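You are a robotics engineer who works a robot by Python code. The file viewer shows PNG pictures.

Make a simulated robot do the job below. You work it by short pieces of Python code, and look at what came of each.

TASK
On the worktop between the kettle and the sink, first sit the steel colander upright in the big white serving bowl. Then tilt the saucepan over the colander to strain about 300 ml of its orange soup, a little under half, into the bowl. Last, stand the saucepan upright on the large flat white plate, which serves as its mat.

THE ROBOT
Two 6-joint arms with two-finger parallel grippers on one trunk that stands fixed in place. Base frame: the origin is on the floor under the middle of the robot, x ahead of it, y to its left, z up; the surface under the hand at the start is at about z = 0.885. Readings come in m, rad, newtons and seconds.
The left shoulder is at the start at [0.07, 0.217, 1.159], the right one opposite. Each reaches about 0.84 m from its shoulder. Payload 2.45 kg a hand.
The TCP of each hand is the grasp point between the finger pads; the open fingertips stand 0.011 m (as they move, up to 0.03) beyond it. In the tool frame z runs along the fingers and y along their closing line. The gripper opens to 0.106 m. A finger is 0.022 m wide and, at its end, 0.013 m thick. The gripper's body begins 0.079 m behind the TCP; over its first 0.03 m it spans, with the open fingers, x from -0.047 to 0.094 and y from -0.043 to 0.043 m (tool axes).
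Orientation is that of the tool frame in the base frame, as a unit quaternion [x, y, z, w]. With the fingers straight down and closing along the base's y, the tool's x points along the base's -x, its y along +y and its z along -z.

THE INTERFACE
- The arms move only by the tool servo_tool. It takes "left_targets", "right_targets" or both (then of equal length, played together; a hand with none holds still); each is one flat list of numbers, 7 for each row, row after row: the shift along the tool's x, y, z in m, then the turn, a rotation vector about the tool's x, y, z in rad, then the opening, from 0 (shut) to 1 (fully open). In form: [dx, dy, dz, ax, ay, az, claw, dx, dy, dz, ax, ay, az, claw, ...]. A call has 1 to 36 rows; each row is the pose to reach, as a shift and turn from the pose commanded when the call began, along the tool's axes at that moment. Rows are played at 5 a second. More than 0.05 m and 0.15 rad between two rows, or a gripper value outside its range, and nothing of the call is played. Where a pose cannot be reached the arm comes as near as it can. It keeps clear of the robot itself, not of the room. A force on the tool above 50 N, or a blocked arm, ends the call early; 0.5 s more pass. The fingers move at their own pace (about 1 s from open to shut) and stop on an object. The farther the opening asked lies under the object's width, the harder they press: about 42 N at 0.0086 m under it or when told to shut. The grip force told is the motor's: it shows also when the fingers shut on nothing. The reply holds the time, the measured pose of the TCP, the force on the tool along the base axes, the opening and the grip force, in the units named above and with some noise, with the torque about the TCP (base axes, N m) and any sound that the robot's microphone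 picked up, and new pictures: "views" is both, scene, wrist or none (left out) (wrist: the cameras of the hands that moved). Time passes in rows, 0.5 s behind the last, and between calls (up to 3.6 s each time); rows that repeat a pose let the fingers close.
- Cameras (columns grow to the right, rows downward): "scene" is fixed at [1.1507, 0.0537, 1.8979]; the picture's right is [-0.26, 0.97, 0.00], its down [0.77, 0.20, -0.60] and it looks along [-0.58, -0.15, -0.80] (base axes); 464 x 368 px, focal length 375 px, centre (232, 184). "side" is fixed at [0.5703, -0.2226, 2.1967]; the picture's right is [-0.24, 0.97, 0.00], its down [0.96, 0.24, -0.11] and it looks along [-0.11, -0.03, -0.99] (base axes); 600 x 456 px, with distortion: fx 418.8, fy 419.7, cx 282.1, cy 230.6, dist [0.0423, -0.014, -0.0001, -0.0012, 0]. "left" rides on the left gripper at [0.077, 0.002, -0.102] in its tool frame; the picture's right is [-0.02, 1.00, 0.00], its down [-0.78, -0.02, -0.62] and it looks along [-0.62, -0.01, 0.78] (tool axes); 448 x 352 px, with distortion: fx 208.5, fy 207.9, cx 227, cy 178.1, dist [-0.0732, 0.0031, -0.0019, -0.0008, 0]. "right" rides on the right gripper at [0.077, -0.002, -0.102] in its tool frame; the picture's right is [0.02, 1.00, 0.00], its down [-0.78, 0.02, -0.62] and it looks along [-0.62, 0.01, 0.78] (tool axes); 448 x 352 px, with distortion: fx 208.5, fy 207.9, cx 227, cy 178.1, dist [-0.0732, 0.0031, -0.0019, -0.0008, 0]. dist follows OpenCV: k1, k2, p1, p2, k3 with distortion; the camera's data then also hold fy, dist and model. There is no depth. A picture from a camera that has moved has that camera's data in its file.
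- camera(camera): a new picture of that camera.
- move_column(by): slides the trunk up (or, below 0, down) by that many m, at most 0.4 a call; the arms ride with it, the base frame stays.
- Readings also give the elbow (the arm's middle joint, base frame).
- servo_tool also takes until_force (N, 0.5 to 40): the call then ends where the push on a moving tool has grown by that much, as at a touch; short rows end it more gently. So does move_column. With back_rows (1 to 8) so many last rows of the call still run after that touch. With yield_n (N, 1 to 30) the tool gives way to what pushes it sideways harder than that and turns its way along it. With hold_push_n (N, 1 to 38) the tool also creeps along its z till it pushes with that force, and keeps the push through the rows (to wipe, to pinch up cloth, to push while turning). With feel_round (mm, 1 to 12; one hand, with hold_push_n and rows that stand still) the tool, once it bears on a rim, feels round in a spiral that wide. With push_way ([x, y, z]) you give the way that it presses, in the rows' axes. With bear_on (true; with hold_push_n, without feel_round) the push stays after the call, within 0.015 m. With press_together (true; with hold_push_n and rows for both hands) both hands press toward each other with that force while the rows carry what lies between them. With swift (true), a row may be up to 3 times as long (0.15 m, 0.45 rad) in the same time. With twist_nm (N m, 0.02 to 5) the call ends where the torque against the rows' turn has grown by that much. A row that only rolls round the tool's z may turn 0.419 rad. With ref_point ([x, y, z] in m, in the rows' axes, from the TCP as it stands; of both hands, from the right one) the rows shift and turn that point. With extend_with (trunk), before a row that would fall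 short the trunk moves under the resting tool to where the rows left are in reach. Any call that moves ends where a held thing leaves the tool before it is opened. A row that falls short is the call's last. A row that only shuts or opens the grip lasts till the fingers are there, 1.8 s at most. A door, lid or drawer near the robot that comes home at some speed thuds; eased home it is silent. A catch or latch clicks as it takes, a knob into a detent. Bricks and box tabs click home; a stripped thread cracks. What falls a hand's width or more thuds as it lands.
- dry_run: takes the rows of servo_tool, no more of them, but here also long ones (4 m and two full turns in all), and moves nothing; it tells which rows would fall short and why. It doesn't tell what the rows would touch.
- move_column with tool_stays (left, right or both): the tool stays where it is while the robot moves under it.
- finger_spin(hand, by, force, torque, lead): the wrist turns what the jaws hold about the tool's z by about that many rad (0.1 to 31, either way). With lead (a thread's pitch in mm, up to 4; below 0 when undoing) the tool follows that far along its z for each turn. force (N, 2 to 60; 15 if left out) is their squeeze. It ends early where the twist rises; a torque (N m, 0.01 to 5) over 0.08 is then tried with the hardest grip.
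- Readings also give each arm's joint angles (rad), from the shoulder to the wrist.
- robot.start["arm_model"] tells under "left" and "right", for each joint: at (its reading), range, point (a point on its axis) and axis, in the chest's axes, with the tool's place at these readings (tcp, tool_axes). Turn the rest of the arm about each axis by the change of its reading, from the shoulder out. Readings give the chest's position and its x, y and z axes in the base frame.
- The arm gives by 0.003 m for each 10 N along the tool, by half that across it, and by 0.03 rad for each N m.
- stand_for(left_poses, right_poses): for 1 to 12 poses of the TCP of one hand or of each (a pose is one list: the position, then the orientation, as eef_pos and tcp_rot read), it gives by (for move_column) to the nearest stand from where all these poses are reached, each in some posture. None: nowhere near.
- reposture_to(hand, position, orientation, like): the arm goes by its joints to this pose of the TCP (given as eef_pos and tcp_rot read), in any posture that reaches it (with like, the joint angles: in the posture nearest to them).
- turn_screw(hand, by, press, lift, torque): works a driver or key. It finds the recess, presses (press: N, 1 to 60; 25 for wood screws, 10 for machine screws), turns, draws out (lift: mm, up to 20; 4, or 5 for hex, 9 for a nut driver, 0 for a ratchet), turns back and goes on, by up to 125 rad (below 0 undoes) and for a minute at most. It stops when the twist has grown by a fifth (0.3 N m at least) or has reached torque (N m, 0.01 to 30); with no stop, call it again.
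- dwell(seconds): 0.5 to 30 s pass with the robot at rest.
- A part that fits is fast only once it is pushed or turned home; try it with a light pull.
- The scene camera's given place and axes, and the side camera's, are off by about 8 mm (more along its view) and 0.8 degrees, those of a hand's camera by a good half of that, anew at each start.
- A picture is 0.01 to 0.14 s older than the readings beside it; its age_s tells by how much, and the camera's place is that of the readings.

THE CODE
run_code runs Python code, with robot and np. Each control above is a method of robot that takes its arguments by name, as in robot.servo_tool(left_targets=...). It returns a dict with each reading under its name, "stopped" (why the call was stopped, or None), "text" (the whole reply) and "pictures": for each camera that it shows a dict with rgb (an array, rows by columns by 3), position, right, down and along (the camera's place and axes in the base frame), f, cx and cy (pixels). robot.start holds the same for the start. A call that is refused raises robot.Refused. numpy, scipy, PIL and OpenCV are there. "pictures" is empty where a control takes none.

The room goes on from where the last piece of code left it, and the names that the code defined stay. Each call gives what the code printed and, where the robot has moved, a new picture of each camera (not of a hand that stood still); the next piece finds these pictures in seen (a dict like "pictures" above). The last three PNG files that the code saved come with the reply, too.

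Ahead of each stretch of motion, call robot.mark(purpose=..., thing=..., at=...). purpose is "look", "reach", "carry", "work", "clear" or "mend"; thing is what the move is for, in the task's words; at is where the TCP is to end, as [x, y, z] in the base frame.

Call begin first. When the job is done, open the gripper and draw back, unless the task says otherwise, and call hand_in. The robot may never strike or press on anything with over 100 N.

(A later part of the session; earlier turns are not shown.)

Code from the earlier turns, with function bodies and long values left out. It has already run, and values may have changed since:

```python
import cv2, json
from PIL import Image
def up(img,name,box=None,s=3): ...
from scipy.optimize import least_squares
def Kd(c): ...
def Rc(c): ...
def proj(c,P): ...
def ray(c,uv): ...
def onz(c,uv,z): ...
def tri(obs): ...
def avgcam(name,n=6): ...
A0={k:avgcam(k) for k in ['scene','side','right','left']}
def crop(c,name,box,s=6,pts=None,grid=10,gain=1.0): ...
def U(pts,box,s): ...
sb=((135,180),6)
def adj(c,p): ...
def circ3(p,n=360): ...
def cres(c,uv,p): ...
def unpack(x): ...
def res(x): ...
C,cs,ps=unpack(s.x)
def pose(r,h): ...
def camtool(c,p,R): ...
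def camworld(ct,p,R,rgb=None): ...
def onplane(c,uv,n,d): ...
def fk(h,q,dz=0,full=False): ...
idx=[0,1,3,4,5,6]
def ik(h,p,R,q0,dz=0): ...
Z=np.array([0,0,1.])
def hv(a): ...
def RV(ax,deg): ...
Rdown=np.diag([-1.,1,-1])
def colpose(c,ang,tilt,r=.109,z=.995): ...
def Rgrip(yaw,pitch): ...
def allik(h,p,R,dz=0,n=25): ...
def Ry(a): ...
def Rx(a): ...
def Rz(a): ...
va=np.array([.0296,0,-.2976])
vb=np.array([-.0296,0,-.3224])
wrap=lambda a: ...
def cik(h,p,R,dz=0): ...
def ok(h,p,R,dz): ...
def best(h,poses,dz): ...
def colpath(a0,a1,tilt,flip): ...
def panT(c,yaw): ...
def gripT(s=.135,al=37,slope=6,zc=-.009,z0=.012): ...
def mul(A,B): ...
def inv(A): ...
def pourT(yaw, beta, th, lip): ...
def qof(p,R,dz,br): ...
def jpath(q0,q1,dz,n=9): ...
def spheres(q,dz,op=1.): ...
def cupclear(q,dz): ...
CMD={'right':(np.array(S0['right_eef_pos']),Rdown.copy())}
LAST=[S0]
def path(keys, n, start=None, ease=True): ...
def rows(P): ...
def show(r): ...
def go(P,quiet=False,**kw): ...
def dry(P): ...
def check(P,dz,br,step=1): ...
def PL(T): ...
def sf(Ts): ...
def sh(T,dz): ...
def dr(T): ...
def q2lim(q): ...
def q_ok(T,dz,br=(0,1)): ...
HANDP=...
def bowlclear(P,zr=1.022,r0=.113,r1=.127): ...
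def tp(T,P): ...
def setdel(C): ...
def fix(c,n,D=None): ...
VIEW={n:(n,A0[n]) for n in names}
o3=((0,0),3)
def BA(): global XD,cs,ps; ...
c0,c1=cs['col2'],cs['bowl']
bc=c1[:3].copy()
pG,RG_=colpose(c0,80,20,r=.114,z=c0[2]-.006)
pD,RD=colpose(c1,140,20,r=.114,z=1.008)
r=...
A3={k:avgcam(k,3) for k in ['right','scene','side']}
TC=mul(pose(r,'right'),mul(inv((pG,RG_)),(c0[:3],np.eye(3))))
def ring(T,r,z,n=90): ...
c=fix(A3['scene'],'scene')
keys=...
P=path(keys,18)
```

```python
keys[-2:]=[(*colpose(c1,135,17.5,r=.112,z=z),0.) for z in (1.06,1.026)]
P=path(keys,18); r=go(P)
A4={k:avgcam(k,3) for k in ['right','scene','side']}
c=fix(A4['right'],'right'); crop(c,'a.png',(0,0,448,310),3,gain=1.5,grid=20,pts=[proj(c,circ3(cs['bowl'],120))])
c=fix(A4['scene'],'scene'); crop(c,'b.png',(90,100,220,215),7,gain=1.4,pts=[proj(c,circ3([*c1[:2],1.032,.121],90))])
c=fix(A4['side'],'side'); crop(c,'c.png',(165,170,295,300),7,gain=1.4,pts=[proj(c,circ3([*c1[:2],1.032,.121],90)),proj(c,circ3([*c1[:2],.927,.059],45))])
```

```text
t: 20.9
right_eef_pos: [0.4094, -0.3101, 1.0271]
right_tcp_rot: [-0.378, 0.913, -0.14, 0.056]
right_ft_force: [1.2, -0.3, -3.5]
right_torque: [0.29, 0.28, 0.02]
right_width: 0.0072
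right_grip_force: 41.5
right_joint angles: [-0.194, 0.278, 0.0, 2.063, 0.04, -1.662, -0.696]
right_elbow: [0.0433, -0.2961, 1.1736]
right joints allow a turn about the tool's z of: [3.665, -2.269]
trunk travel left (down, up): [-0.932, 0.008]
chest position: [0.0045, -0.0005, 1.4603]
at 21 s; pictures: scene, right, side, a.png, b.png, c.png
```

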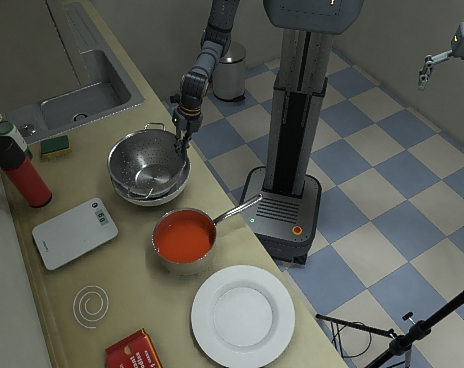

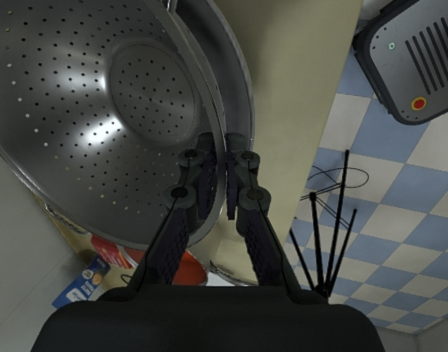

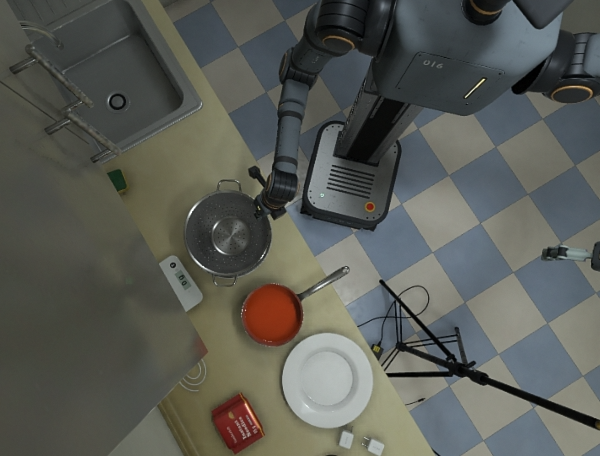

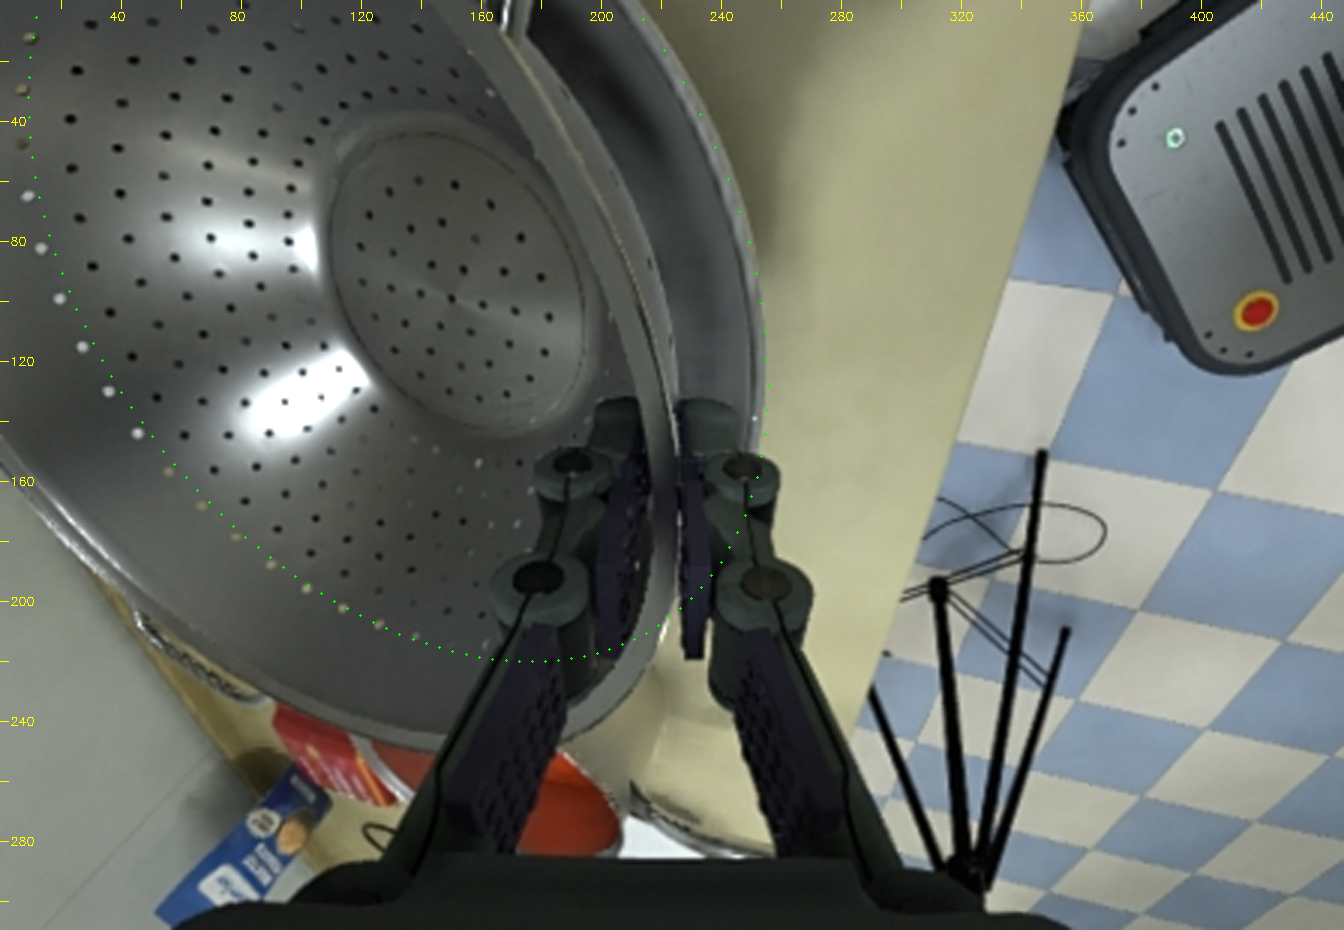

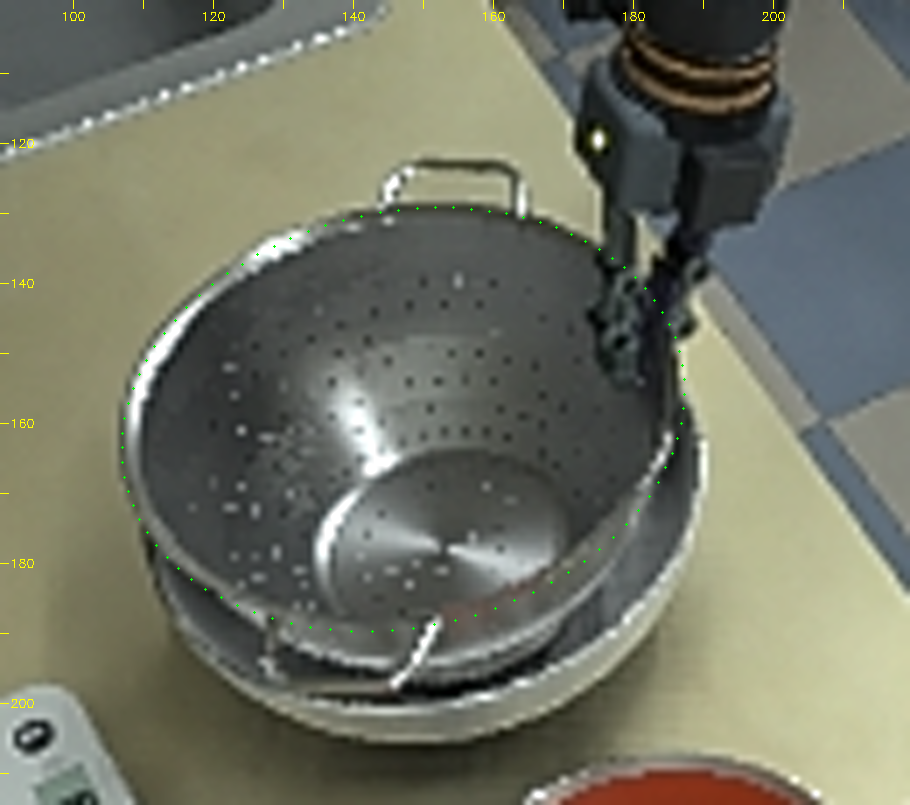

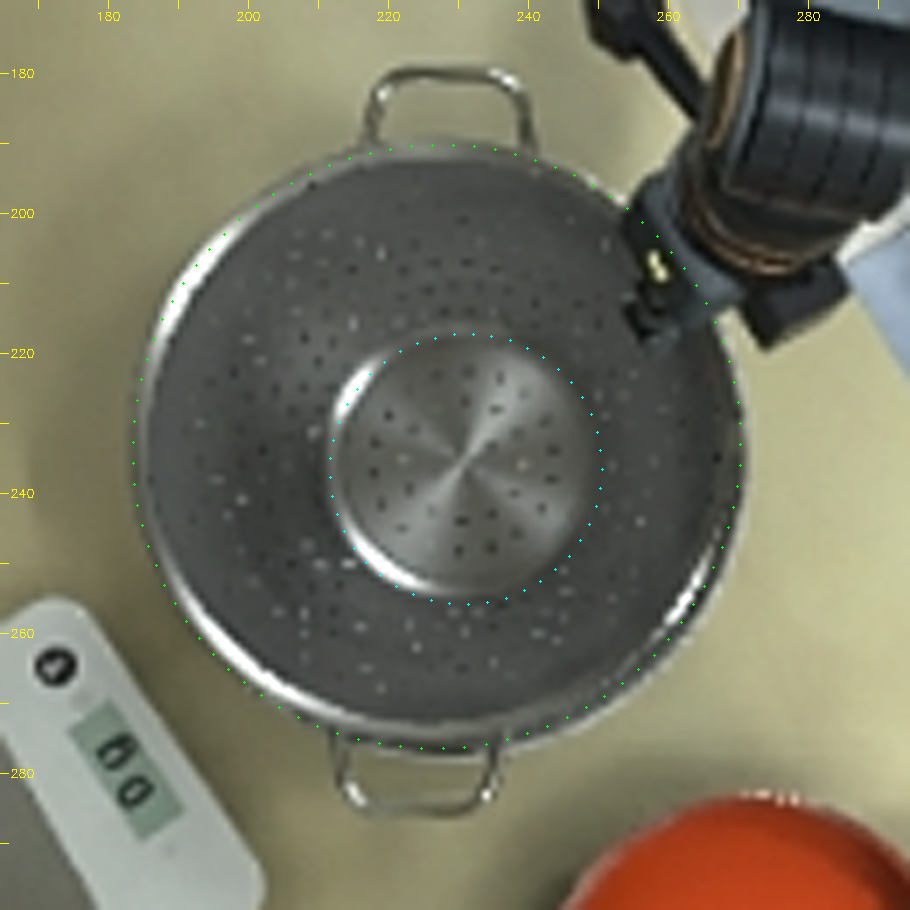

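```python
p0,R0=CMD['right']
P=[(p0-Z*.004*i,R0,0.) for i in range(1,7)]
r=go(P,until_force=2.5)
```

```text
t: 22.4
right_eef_pos: [0.4084, -0.3105, 1.0141]
right_tcp_rot: [-0.38, 0.912, -0.141, 0.059]
right_ft_force: [1.2, 0.8, -1.0]
right_torque: [0.25, 0.14, 0.09]
right_width: 0.0072
right_grip_force: 41.9
right_joint angles: [-0.201, 0.264, 0.0, 2.033, 0.026, -1.62, -0.703]
right_elbow: [0.0423, -0.291, 1.1697]
right joints allow a turn about the tool's z of: [3.665, -2.269]
trunk travel left (down, up): [-0.932, 0.008]
chest position: [0.0046, -0.0008, 1.4603]
stopped in row 5 (right hand): the force on the tool changed by as much as was asked; the commanded pose now lies on the row's line, as far along as the tool got
at 22 s; pictures: scene, right, side
```

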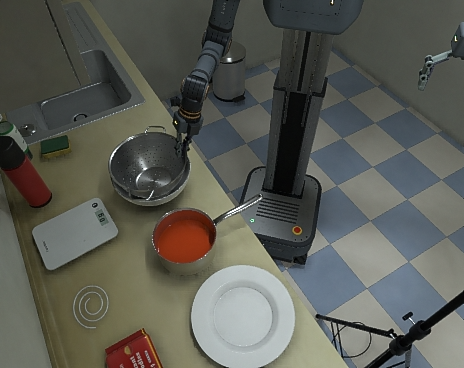

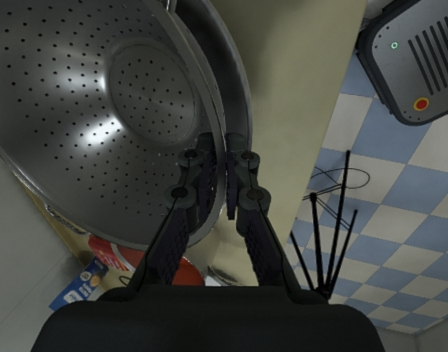

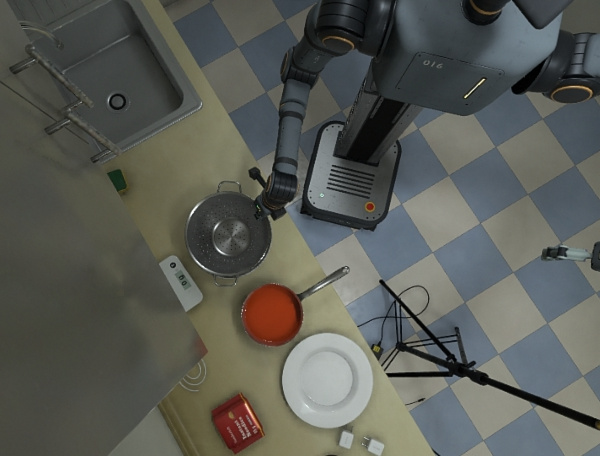

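```python
pc=cs['pan'][:3].copy(); d=ps['hole']-pc; yaw0=np.degrees(np.arctan2(d[1],d[0])); print(yaw0,pc)
eh=hv(yaw0); eu=hv(yaw0-90)
q=onplane(fix(A0['scene'],'scene'),U([(480,257),(520,226),(560,202),(600,180),(650,152),(700,124),(748,97)],*sb),eu,pc@eu); print(np.c_[(q-pc)@eh,q[:,2]])
T0=panT(pc,yaw0); G=gripT(s=.127,al=50,slope=8,zc=-.008); g=mul(T0,G)
pre=(g[0]-.055*g[1][:,2]+[0,-.006,0],g[1])
print(q_ok(g,.3),q_ok(pre,.3))
p0,R0=CMD['right']; ret=(p0-.062*R0[:,2],R0); qa=qof(*ret,.3,(0,0))[0]; qb=q_ok(pre,.3)[0]; print(qa)
def cfk(q,dz):
    A=Ry(-q[0])@Rx(-q[1]); R=A@Ry(-q[3])@Rz(-q[4])@Ry(-q[5])@Rz(-q[6])@Rdown
    return np.array([.07,-.217,1.159+dz])+A@(va+Ry(-q[3])@vb)+.217*R[:,2],R
FING=np.array([[x,s*y,z] for x in [-.012,.012] for s in [1,-1] for y,z in [(.025,.03),(.043,.03),(.055,-.005),(.06,-.04)]])
HP=np.vstack([HANDP,FING])
HDL=np.array([[s,0,-.008+.09*(s-.127)] for s in np.linspace(.09,.255,30)])
def clr(T):
    X=tp(T,HP); Xp=tp(inv(T0),X)
    return round(bowlclear(X,r0=0),3),round(np.linalg.norm(Xp[:,None]-HDL,axis=2).min()-.012,3),round(np.hypot(np.maximum(0,np.linalg.norm(Xp[:,:2],axis=1)-.09),np.maximum(0,Xp[:,2])).min(),3),round(X[:,2].min(),3)
for t in np.linspace(0,1,11):
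    q=qa*(1-t)+qb*t; T=cfk(q,.3); print(round(t,1),q[idx].round(2),T[0].round(3),clr(T))
```

```text
135.56837003650787 [ 0.68   -0.2116  0.9724]
[[0.0967 0.9518]
 [0.1194 0.9616]
 [0.1421 0.965 ]
 [0.1649 0.9667]
 [0.1937 0.9693]
 [0.2229 0.9719]
 [0.2513 0.9746]]
(array([-0.0185, -0.1506,  0.    ,  1.0864, -0.2278,  0.4079, -1.4138]), np.float64(0.00944578703566723)) (array([-0.215 , -0.145 ,  0.    ,  1.3014, -0.3119,  0.3956, -1.3284]), np.float64(0.015035171006866632))
[-0.1835  0.267   0.      2.2075  0.033  -1.8117 -0.7014]
0.0 [-0.18  0.27  2.21  0.03 -1.81 -0.7 ] [ 0.395 -0.297  1.073] (np.float64(0.025), np.float64(0.244), np.float64(0.195), np.float64(1.032))
0.1 [-0.19  0.23  2.12 -0.   -1.59 -0.76] [ 0.43  -0.294  1.051] (np.float64(0.0), np.float64(0.212), np.float64(0.155), np.float64(1.006))
0.2 [-0.19  0.18  2.03 -0.04 -1.37 -0.83] [ 0.461 -0.29   1.031] (np.float64(0.0), np.float64(0.184), np.float64(0.119), np.float64(0.983))
0.3 [-0.19  0.14  1.94 -0.07 -1.15 -0.89] [ 0.487 -0.283  1.013] (np.float64(0.0), np.float64(0.157), np.float64(0.088), np.float64(0.963))
0.4 [-0.2   0.1   1.85 -0.1  -0.93 -0.95] [ 0.509 -0.273  0.999] (np.float64(0.0), np.float64(0.133), np.float64(0.061), np.float64(0.946))
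0.5 [-0.2   0.06  1.75 -0.14 -0.71 -1.01] [ 0.525 -0.259  0.986] (np.float64(0.0), np.float64(0.111), np.float64(0.038), np.float64(0.933))
0.6 [-0.2   0.02  1.66 -0.17 -0.49 -1.08] [ 0.536 -0.242  0.977] (np.float64(0.0), np.float64(0.09), np.float64(0.021), np.float64(0.923))
0.7 [-0.21 -0.02  1.57 -0.21 -0.27 -1.14] [ 0.542 -0.221  0.97 ] (np.float64(0.0), np.float64(0.067), np.float64(0.013), np.float64(0.917))
0.8 [-0.21 -0.06  1.48 -0.24 -0.05 -1.2 ] [ 0.542 -0.195  0.967] (np.float64(0.0), np.float64(0.046), np.float64(0.014), np.float64(0.915))
0.9 [-0.21 -0.1   1.39 -0.28  0.17 -1.27] [ 0.535 -0.167  0.967] (np.float64(0.0), np.float64(0.032), np.float64(0.026), np.float64(0.913))
1.0 [-0.21 -0.14  1.3  -0.31  0.4  -1.33] [ 0.523 -0.135  0.97 ] (np.float64(0.024), np.float64(0.022), np.float64(0.053), np.float64(0.913))
at 22 s; pictures: none, as the robot has not moved
```

```python
def bez(x,t):
    a=np.zeros(7);b=np.zeros(7);a[idx]=x[:6];b[idx]=x[6:]
    return (1-t)**3*qa+3*(1-t)**2*t*a+3*(1-t)*t*t*b+t**3*qb
def clr2(T):
    X=tp(T,HP); Xp=tp(inv(T0),X)
    r=np.linalg.norm(X[:,:2]-bc[:2],axis=1)-.127; z=X[:,2]-1.022
    b=(np.hypot(np.maximum(r,0),np.maximum(z,0))+np.minimum(np.maximum(r,z),0)).min()
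    return b,np.linalg.norm(Xp[:,None]-HDL,axis=2).min()-.012,np.hypot(np.maximum(0,np.linalg.norm(Xp[:,:2],axis=1)-.09),np.maximum(0,Xp[:,2])).min(),X[:,2].min()-.885
ts=np.linspace(0,1,21)
def cost(x):
    Q=np.array([bez(x,t) for t in ts]); Ts=[cfk(q,.3) for q in Q]; Pp=np.array([T[0] for T in Ts])
    need=.022+.018*np.sin(np.pi*ts)**.5
    cl=np.array([clr2(T) for T in Ts])
    return np.r_[np.diff(Pp,axis=0).ravel()*10,np.diff(Q,axis=0).ravel()*1.5,np.maximum(0,need[:,None]-cl).ravel()*100,np.maximum(0,-.146-Q[:,1])*30,np.maximum(0,Q[:,3]-2.4)*30]
s=least_squares(cost,np.r_[[-.4,-.1,2.3,0,-1.2,-.9],[-.4,-.14,1.8,-.2,-.3,-1.2]]); xb=s.x
for t in ts[::2]:
    q=bez(xb,t); T=cfk(q,.3); print(round(t,1),q[idx].round(2),T[0].round(3),np.round(clr2(T),3))
rel=[(p0+.002*Z-.002*hv(135),R0,.2),(p0-.006*R0[:,2]-.004*hv(135),R0,.27),(p0-.022*R0[:,2]-.003*hv(135),R0,.3),(p0-.044*R0[:,2]-.001*hv(135),R0,.33),(*ret,.35)]
n=24; tt=np.arange(1,n+1)/n; tt=.55*tt+.45*(1-np.cos(np.pi*tt))/2
app=[(*cfk(bez(xb,t),.3),.35+.1*t) for t in tt]
dry(rel+app)
```

```text
0.0 [-0.18  0.27  2.21  0.03 -1.81 -0.7 ] [ 0.395 -0.297  1.073] [0.025 0.244 0.195 0.147]
0.1 [-0.26  0.17  2.26 -0.   -1.6  -0.6 ] [ 0.414 -0.265  1.077] [0.034 0.2   0.174 0.147]
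0.2 [-0.33  0.08  2.27 -0.04 -1.35 -0.6 ] [ 0.433 -0.246  1.078] [0.037 0.17  0.158 0.146]
0.3 [-0.41  0.01  2.25 -0.09 -1.06 -0.69] [ 0.448 -0.236  1.075] [0.039 0.15  0.145 0.141]
0.4 [-0.48 -0.04  2.18 -0.13 -0.76 -0.83] [ 0.458 -0.229  1.068] [0.039 0.136 0.132 0.132]
0.5 [-0.53 -0.08  2.09 -0.17 -0.46 -1.  ] [ 0.461 -0.221  1.057] [0.04  0.126 0.122 0.119]
0.6 [-0.55 -0.11  1.97 -0.21 -0.19 -1.17] [ 0.459 -0.208  1.041] [0.04  0.115 0.117 0.104]
0.7 [-0.54 -0.13  1.83 -0.24  0.06 -1.31] [ 0.456 -0.191  1.023] [0.039 0.103 0.112 0.084]
0.8 [-0.49 -0.14  1.67 -0.27  0.24 -1.4 ] [ 0.46  -0.171  1.003] [0.036 0.085 0.106 0.064]
0.9 [-0.38 -0.15  1.49 -0.3   0.36 -1.42] [ 0.48  -0.151  0.984] [0.032 0.057 0.09  0.043]
1.0 [-0.21 -0.14  1.3  -0.31  0.4  -1.33] [ 0.523 -0.135  0.97 ] [0.024 0.022 0.053 0.028]
every row is in reach
at 22 s; pictures: scene, side
```

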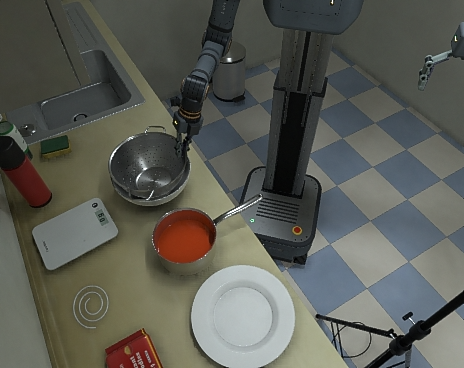

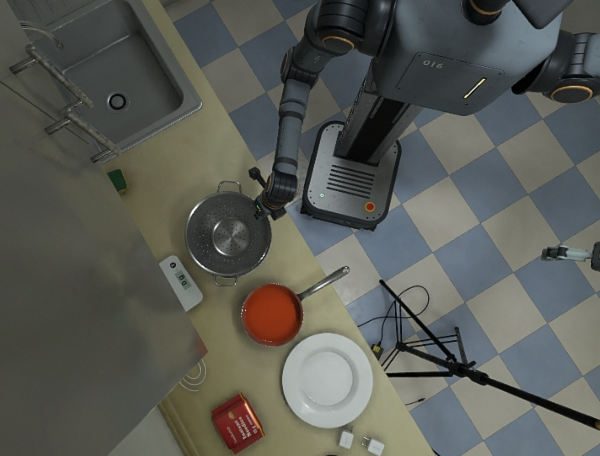

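```python
CMD['right']=colpose(c1,135,17.5,r=.112,z=1.0141)
robot.mark(purpose='clear',thing='steel colander',at=ret[0].tolist())
r=go(rel)
A5={k:avgcam(k,3) for k in ['right','scene','side']}
c=fix(A5['right'],'right'); crop(c,'a.png',(0,0,448,310),3,gain=1.5,grid=20,pts=[proj(c,circ3(cs['bowl'],120)),proj(c,circ3([*c1[:2],1.018,.121],90))])
c=fix(A5['scene'],'scene'); crop(c,'b.png',(90,100,220,215),7,gain=1.4,pts=[proj(c,circ3(cs['bowl'],60)),proj(c,circ3([*c1[:2],1.018,.121],60))])
```

```text
t: 24.8
right_eef_pos: [0.3937, -0.2975, 1.0727]
right_tcp_rot: [-0.38, 0.912, -0.141, 0.059]
right_ft_force: [0.3, -0.2, -0.2]
right_torque: [-0.02, 0.01, 0.0]
right_width: 0.0376
right_grip_force: 0.1
right_joint angles: [-0.195, 0.283, 0.0, 2.217, 0.047, -1.806, -0.689]
right_elbow: [0.0422, -0.3014, 1.1741]
right joints allow a turn about the tool's z of: [3.665, -2.269]
trunk travel left (down, up): [-0.932, 0.008]
chest position: [0.0019, -0.0002, 1.459]
at 25 s; pictures: scene, right, side, a.png, b.png
```

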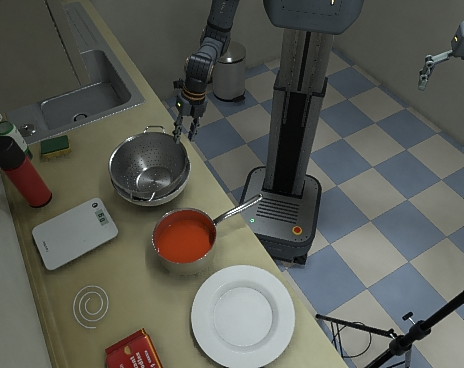

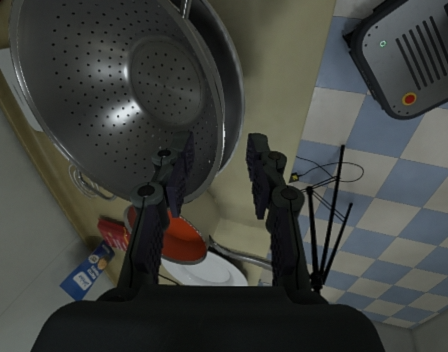

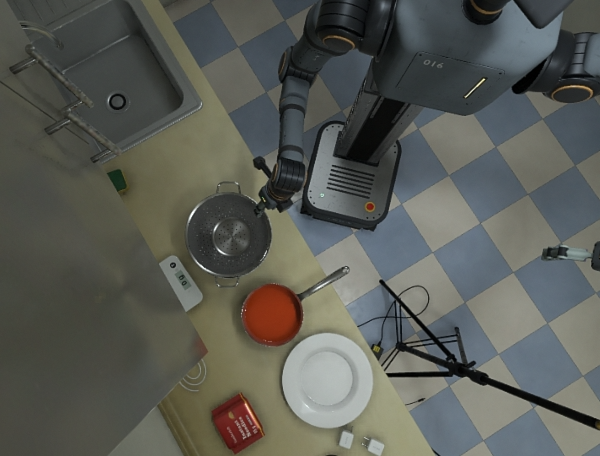

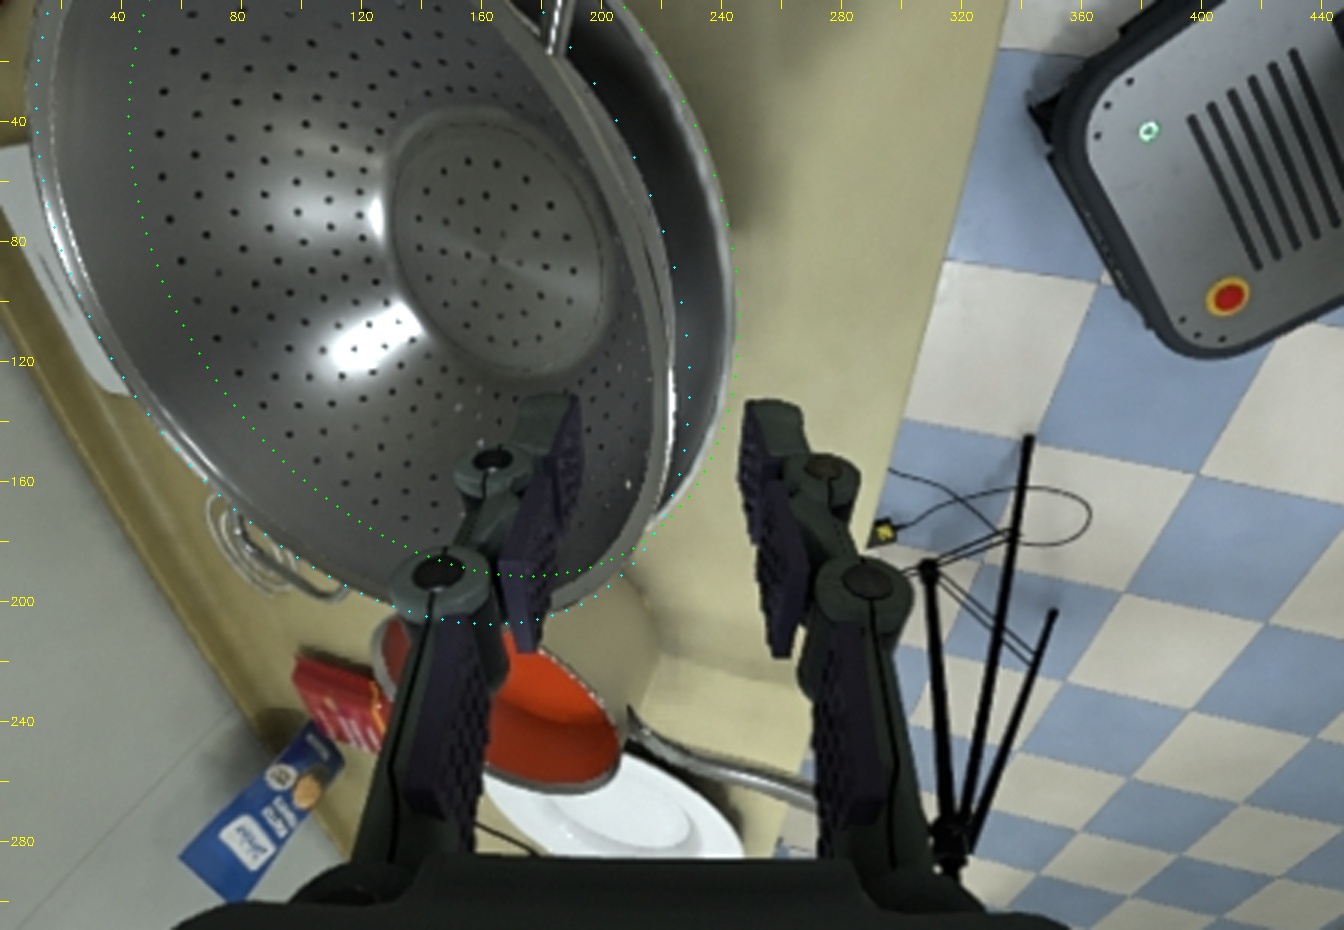

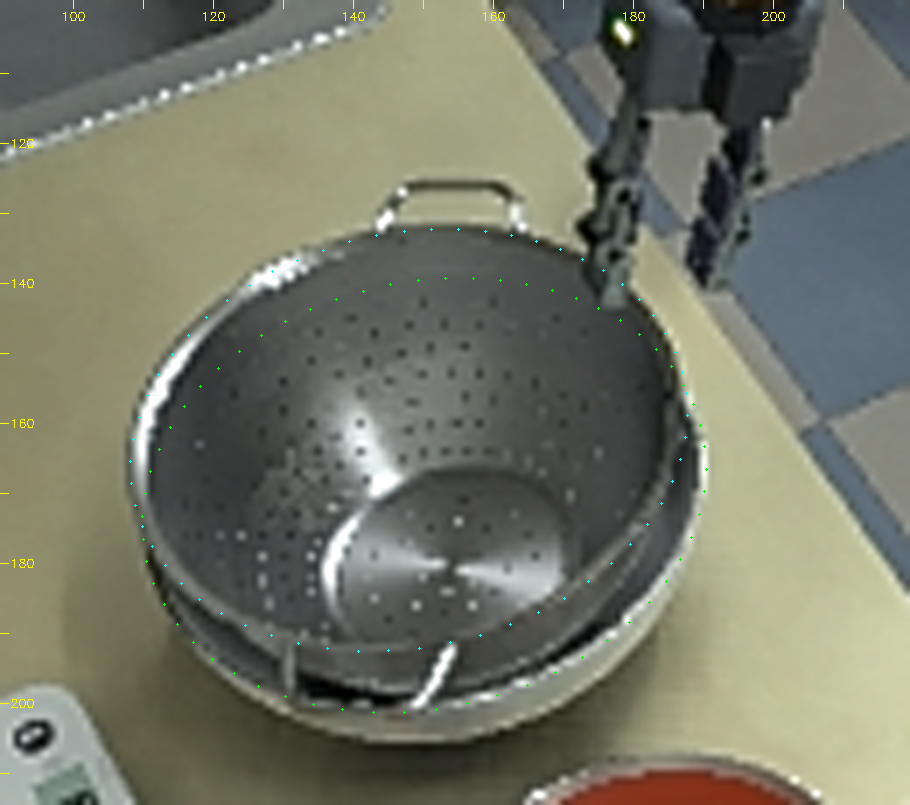

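```python
robot.mark(purpose='reach',thing='saucepan',at=g[0].tolist())
n=22; tt=np.arange(1,n+1)/n; tt=.93*(.4*tt+.6*(1-np.cos(np.pi*tt))/2)
app=[(*cfk(bez(xb,t),.3),.35+.1*t) for t in tt]
dry(app)
r=go(app)
A6={k:avgcam(k,4) for k in ['right','scene','side']}
c=fix(A6['right'],'right'); crop(c,'a.png',(0,0,448,310),3,gain=1.5,grid=20,pts=[proj(c,circ3(cs['pan'],90)),proj(c,tp(T0,HDL))])
```

```text
every row is in reach
t: 29.7
right_eef_pos: [0.4893, -0.1458, 0.9791]
right_tcp_rot: [0.533, -0.511, 0.45, -0.503]
right_ft_force: [-0.8, -0.2, -0.5]
right_torque: [-0.02, 0.0, -0.01]
right_width: 0.0466
right_grip_force: 0.1
right_joint angles: [-0.34, -0.145, 0.0, 1.435, -0.297, 0.391, -1.41]
right_elbow: [0.0012, -0.1737, 1.1712]
right joints allow a turn about the tool's z of: [4.363, -1.571]
trunk travel left (down, up): [-0.932, 0.008]
chest position: [0.0031, 0.0022, 1.4587]
at 30 s; pictures: scene, right, side, a.png
```

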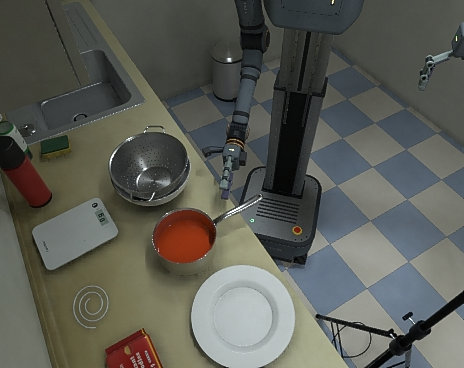

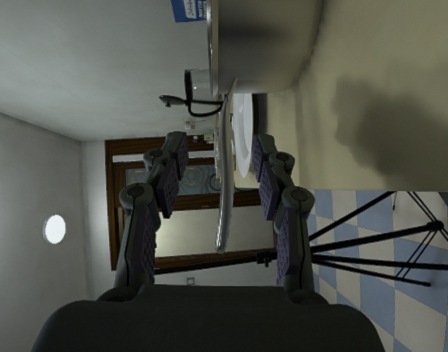

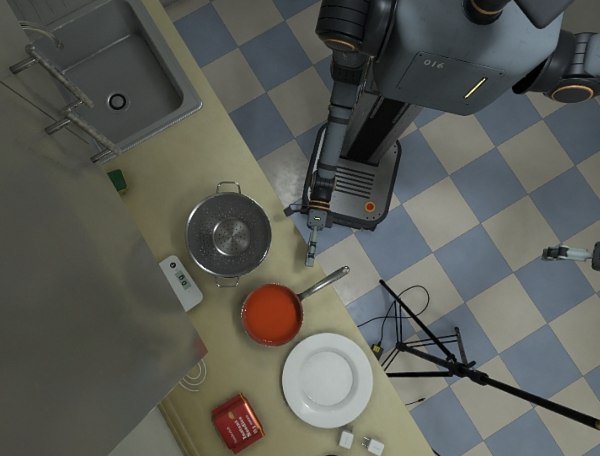

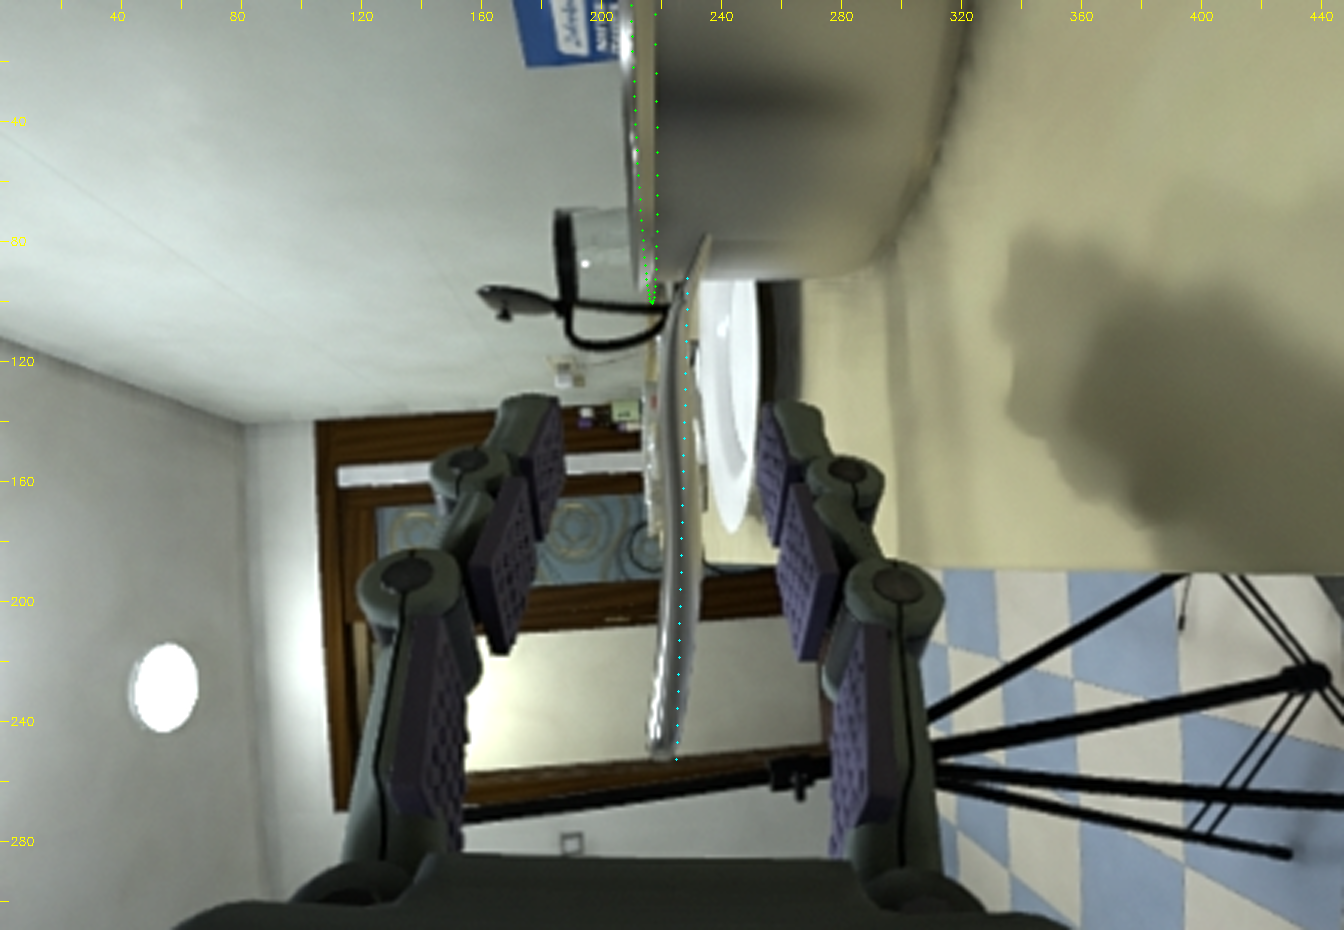

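```python
c=fix(A6['right'],'right')
def rect(c,name,s0=-.02,s1=.28,z0=.87,z1=1.0,k=4500,gain=1.5):
    S,Zz=np.meshgrid(np.arange(s0,s1,1/k),np.arange(z1,z0,-1/k))
    X=np.array([*pc[:2],0])+S.reshape(-1,1)*eh+Zz.reshape(-1,1)*Z
    uv=proj(c,X).astype(np.float32)
    im=cv2.remap(np.clip(c['rgb']*gain,0,255).astype(np.uint8),uv[:,0].reshape(S.shape),uv[:,1].reshape(S.shape),cv2.INTER_CUBIC)
    for s in np.arange(0,s1,.02):
        x=int((s-s0)*k); cv2.putText(im,'%.2f'%s,(x-15,12),0,.4,(255,0,0),1)
        for z in np.arange(z0,z1,.01): cv2.circle(im,(x,int((z1-z)*k)),1,(255,0,0),-1)
    for z in np.arange(z0,z1,.01): cv2.putText(im,'%.2f'%z,(2,int((z1-z)*k)+4),0,.4,(255,0,0),1)
    Image.fromarray(im).save(name)
rect(c,'a.png')
c=fix(A6['side'],'side'); p,R=pose(LAST[0],'right')
crop(c,'b.png',(230,195,365,355),7,gain=1.3,pts=[proj(c,circ3(cs['pan'],60)),proj(c,tp((p,R),np.array([[x,y,.027] for x in [-.011,.011] for y in [-.038,.026]]+[[.077,0,-.102]]))),proj(c,tp(T0,HDL))])
c=fix(A6['scene'],'scene')
crop(c,'c.png',(145,130,275,280),7,gain=1.3,pts=[proj(c,circ3(cs['pan'],60)),proj(c,tp((p,R),np.array([[x,y,.027] for x in [-.011,.011] for y in [-.038,-.026,.026,.038]]+[[.077,0,-.102]]))),proj(c,tp(T0,HDL))])
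```

```text
at 30 s; pictures: a.png, b.png, c.png
```

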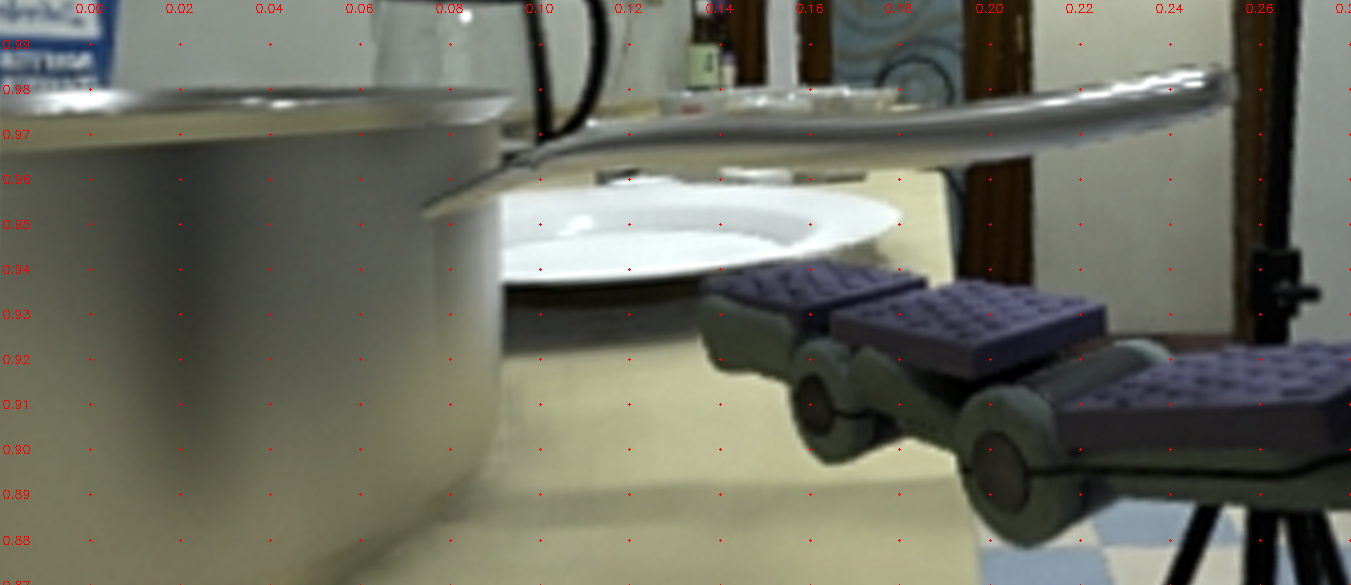

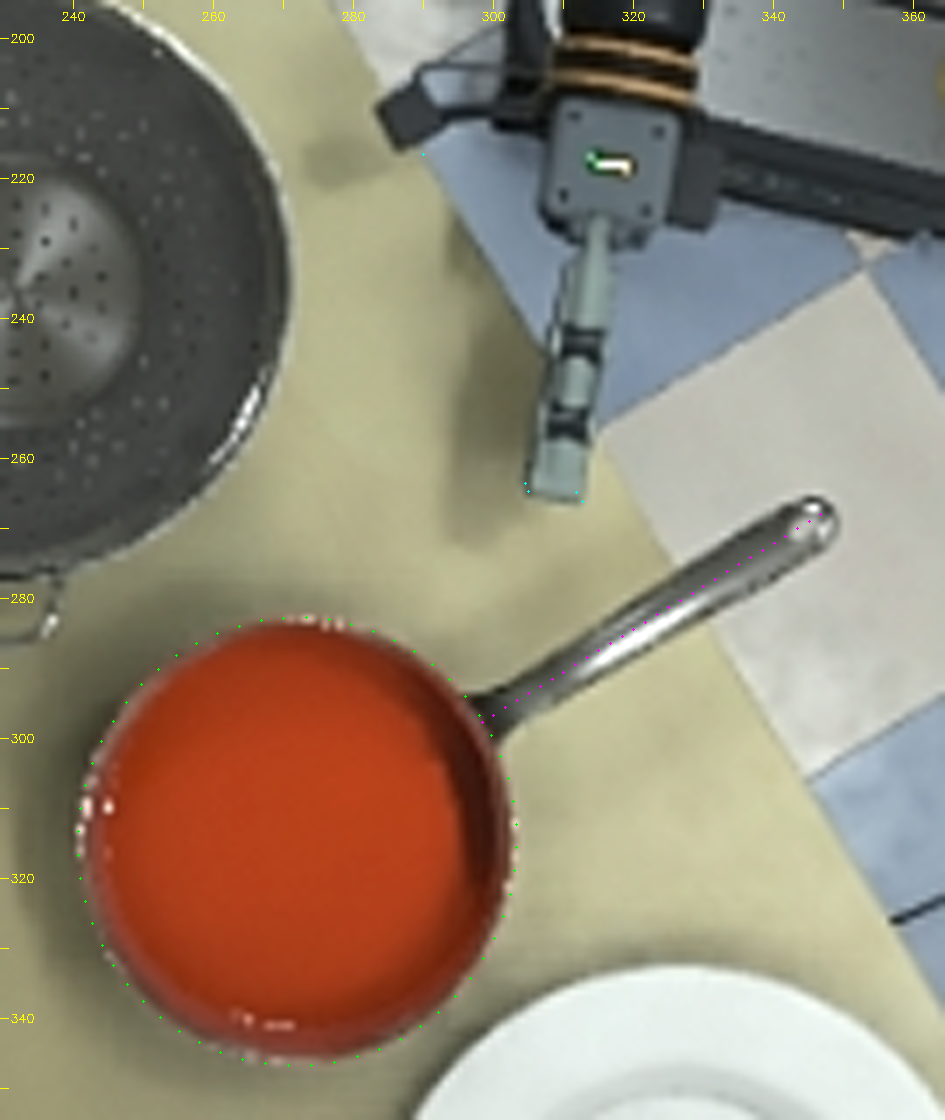

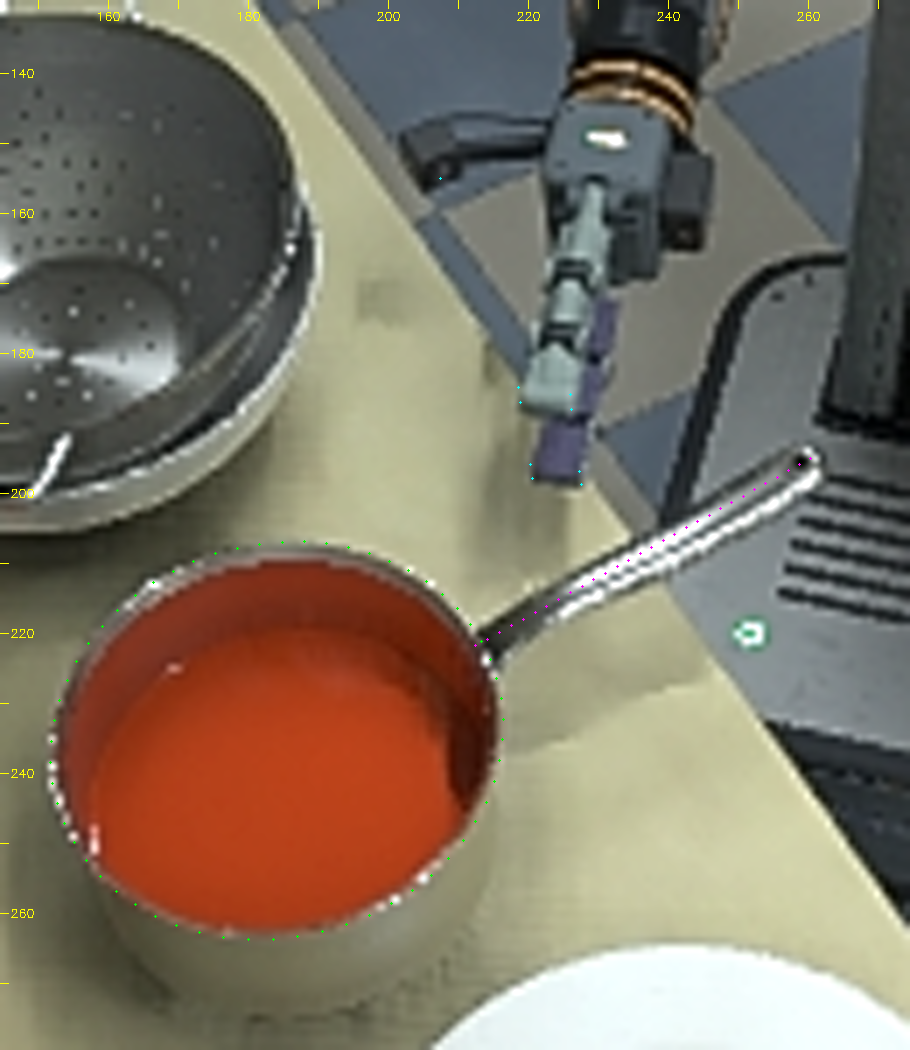

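```python
c=fix(A6['right'],'right'); ct=camtool(c,*pose(LAST[0],'right'))
print(proj(ct,[[.011,0,.027],[.011,0,-.006],[.011,0,-.043]]), U([((557+762)/2,400),((467+847)/2,465),((407+898)/2,578)],*o3))
for al in [44,46,48,50]:
    G=gripT(s=.13,al=al,slope=3,zc=.9655-pc[2],z0=.012); g=mul(T0,G)
    P=path([(g[0]-.045*g[1][:,2]+[0,-.005,0],g[1],.42),(*g,.35)],8)
    print(al,q_ok(g,.3)[0][idx].round(3)); dry(P)
```

```text
[[221.4803 137.2925]
 [220.5937 165.4286]
 [218.977  217.7259]] [[219.5    133.    ]
 [218.6667 154.6667]
 [217.1667 192.3333]]
44 [ 0.007 -0.199  1.     0.031  0.528 -1.759]
right hand would fall short: row 3, 4, 5, 6, 7, 8 (row 3: the arm would meet the robot's body; short by 0.012 m and 0.035 rad; the last pose is in reach with the trunk moved by -0.8 m; with extend_with the robot looks for a place from which the rows are in reach)
46 [ 0.004 -0.183  1.009 -0.041  0.518 -1.681]
right hand would fall short: row 4, 5, 6, 7, 8 (row 4: the arm would meet the robot's body; short by 0.019 m and 0.017 rad; the last pose is in reach with the trunk moved by -0.8 m; with extend_with the robot looks for a place from which the rows are in reach)
48 [ 0.002 -0.167  1.015 -0.114  0.512 -1.602]
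every row is in reach
50 [ 0.002 -0.151  1.019 -0.188  0.51  -1.521]
every row is in reach
at 30 s; pictures: scene, side
```

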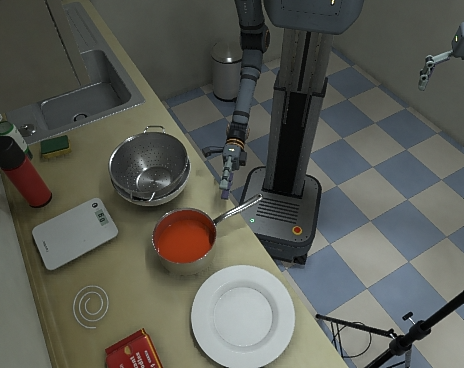

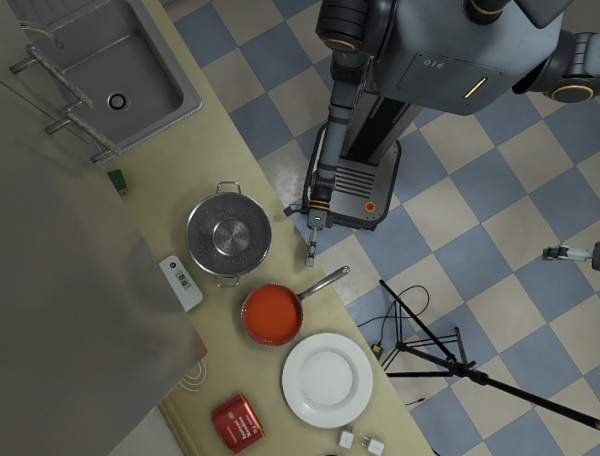

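```python
G=gripT(s=.129,al=48,slope=3,zc=.966-pc[2],z0=.011); g=mul(T0,G)
robot.mark(purpose='reach',thing='saucepan',at=g[0].tolist())
P=path([(g[0]-.045*g[1][:,2]+[0,-.005,0],g[1],.42),(*g,.35)],8)
r=go(P)
A7={k:avgcam(k,3) for k in ['right','side']}
c=fix(A7['right'],'right'); p,R=pose(r,'right')
crop(c,'a.png',(120,40,330,300),4,gain=1.5,grid=10)
c=fix(A7['side'],'side')
crop(c,'b.png',(230,215,365,355),7,gain=1.3)
```

```text
t: 31.8
right_eef_pos: [0.5767, -0.1208, 0.9667]
right_tcp_rot: [-0.516, 0.502, -0.464, 0.516]
right_ft_force: [0.9, 0.2, 0.1]
right_torque: [0.03, 0.01, -0.02]
right_width: 0.0375
right_grip_force: 0.0
right_joint angles: [0.0, -0.164, 0.0, 1.018, -0.12, 0.513, -1.592]
right_elbow: [0.099, -0.1668, 1.1647]
right joints allow a turn about the tool's z of: [4.538, -1.396]
trunk travel left (down, up): [-0.932, 0.008]
chest position: [0.0033, 0.0024, 1.4587]
at 32 s; pictures: scene, right, side, a.png, b.png
```

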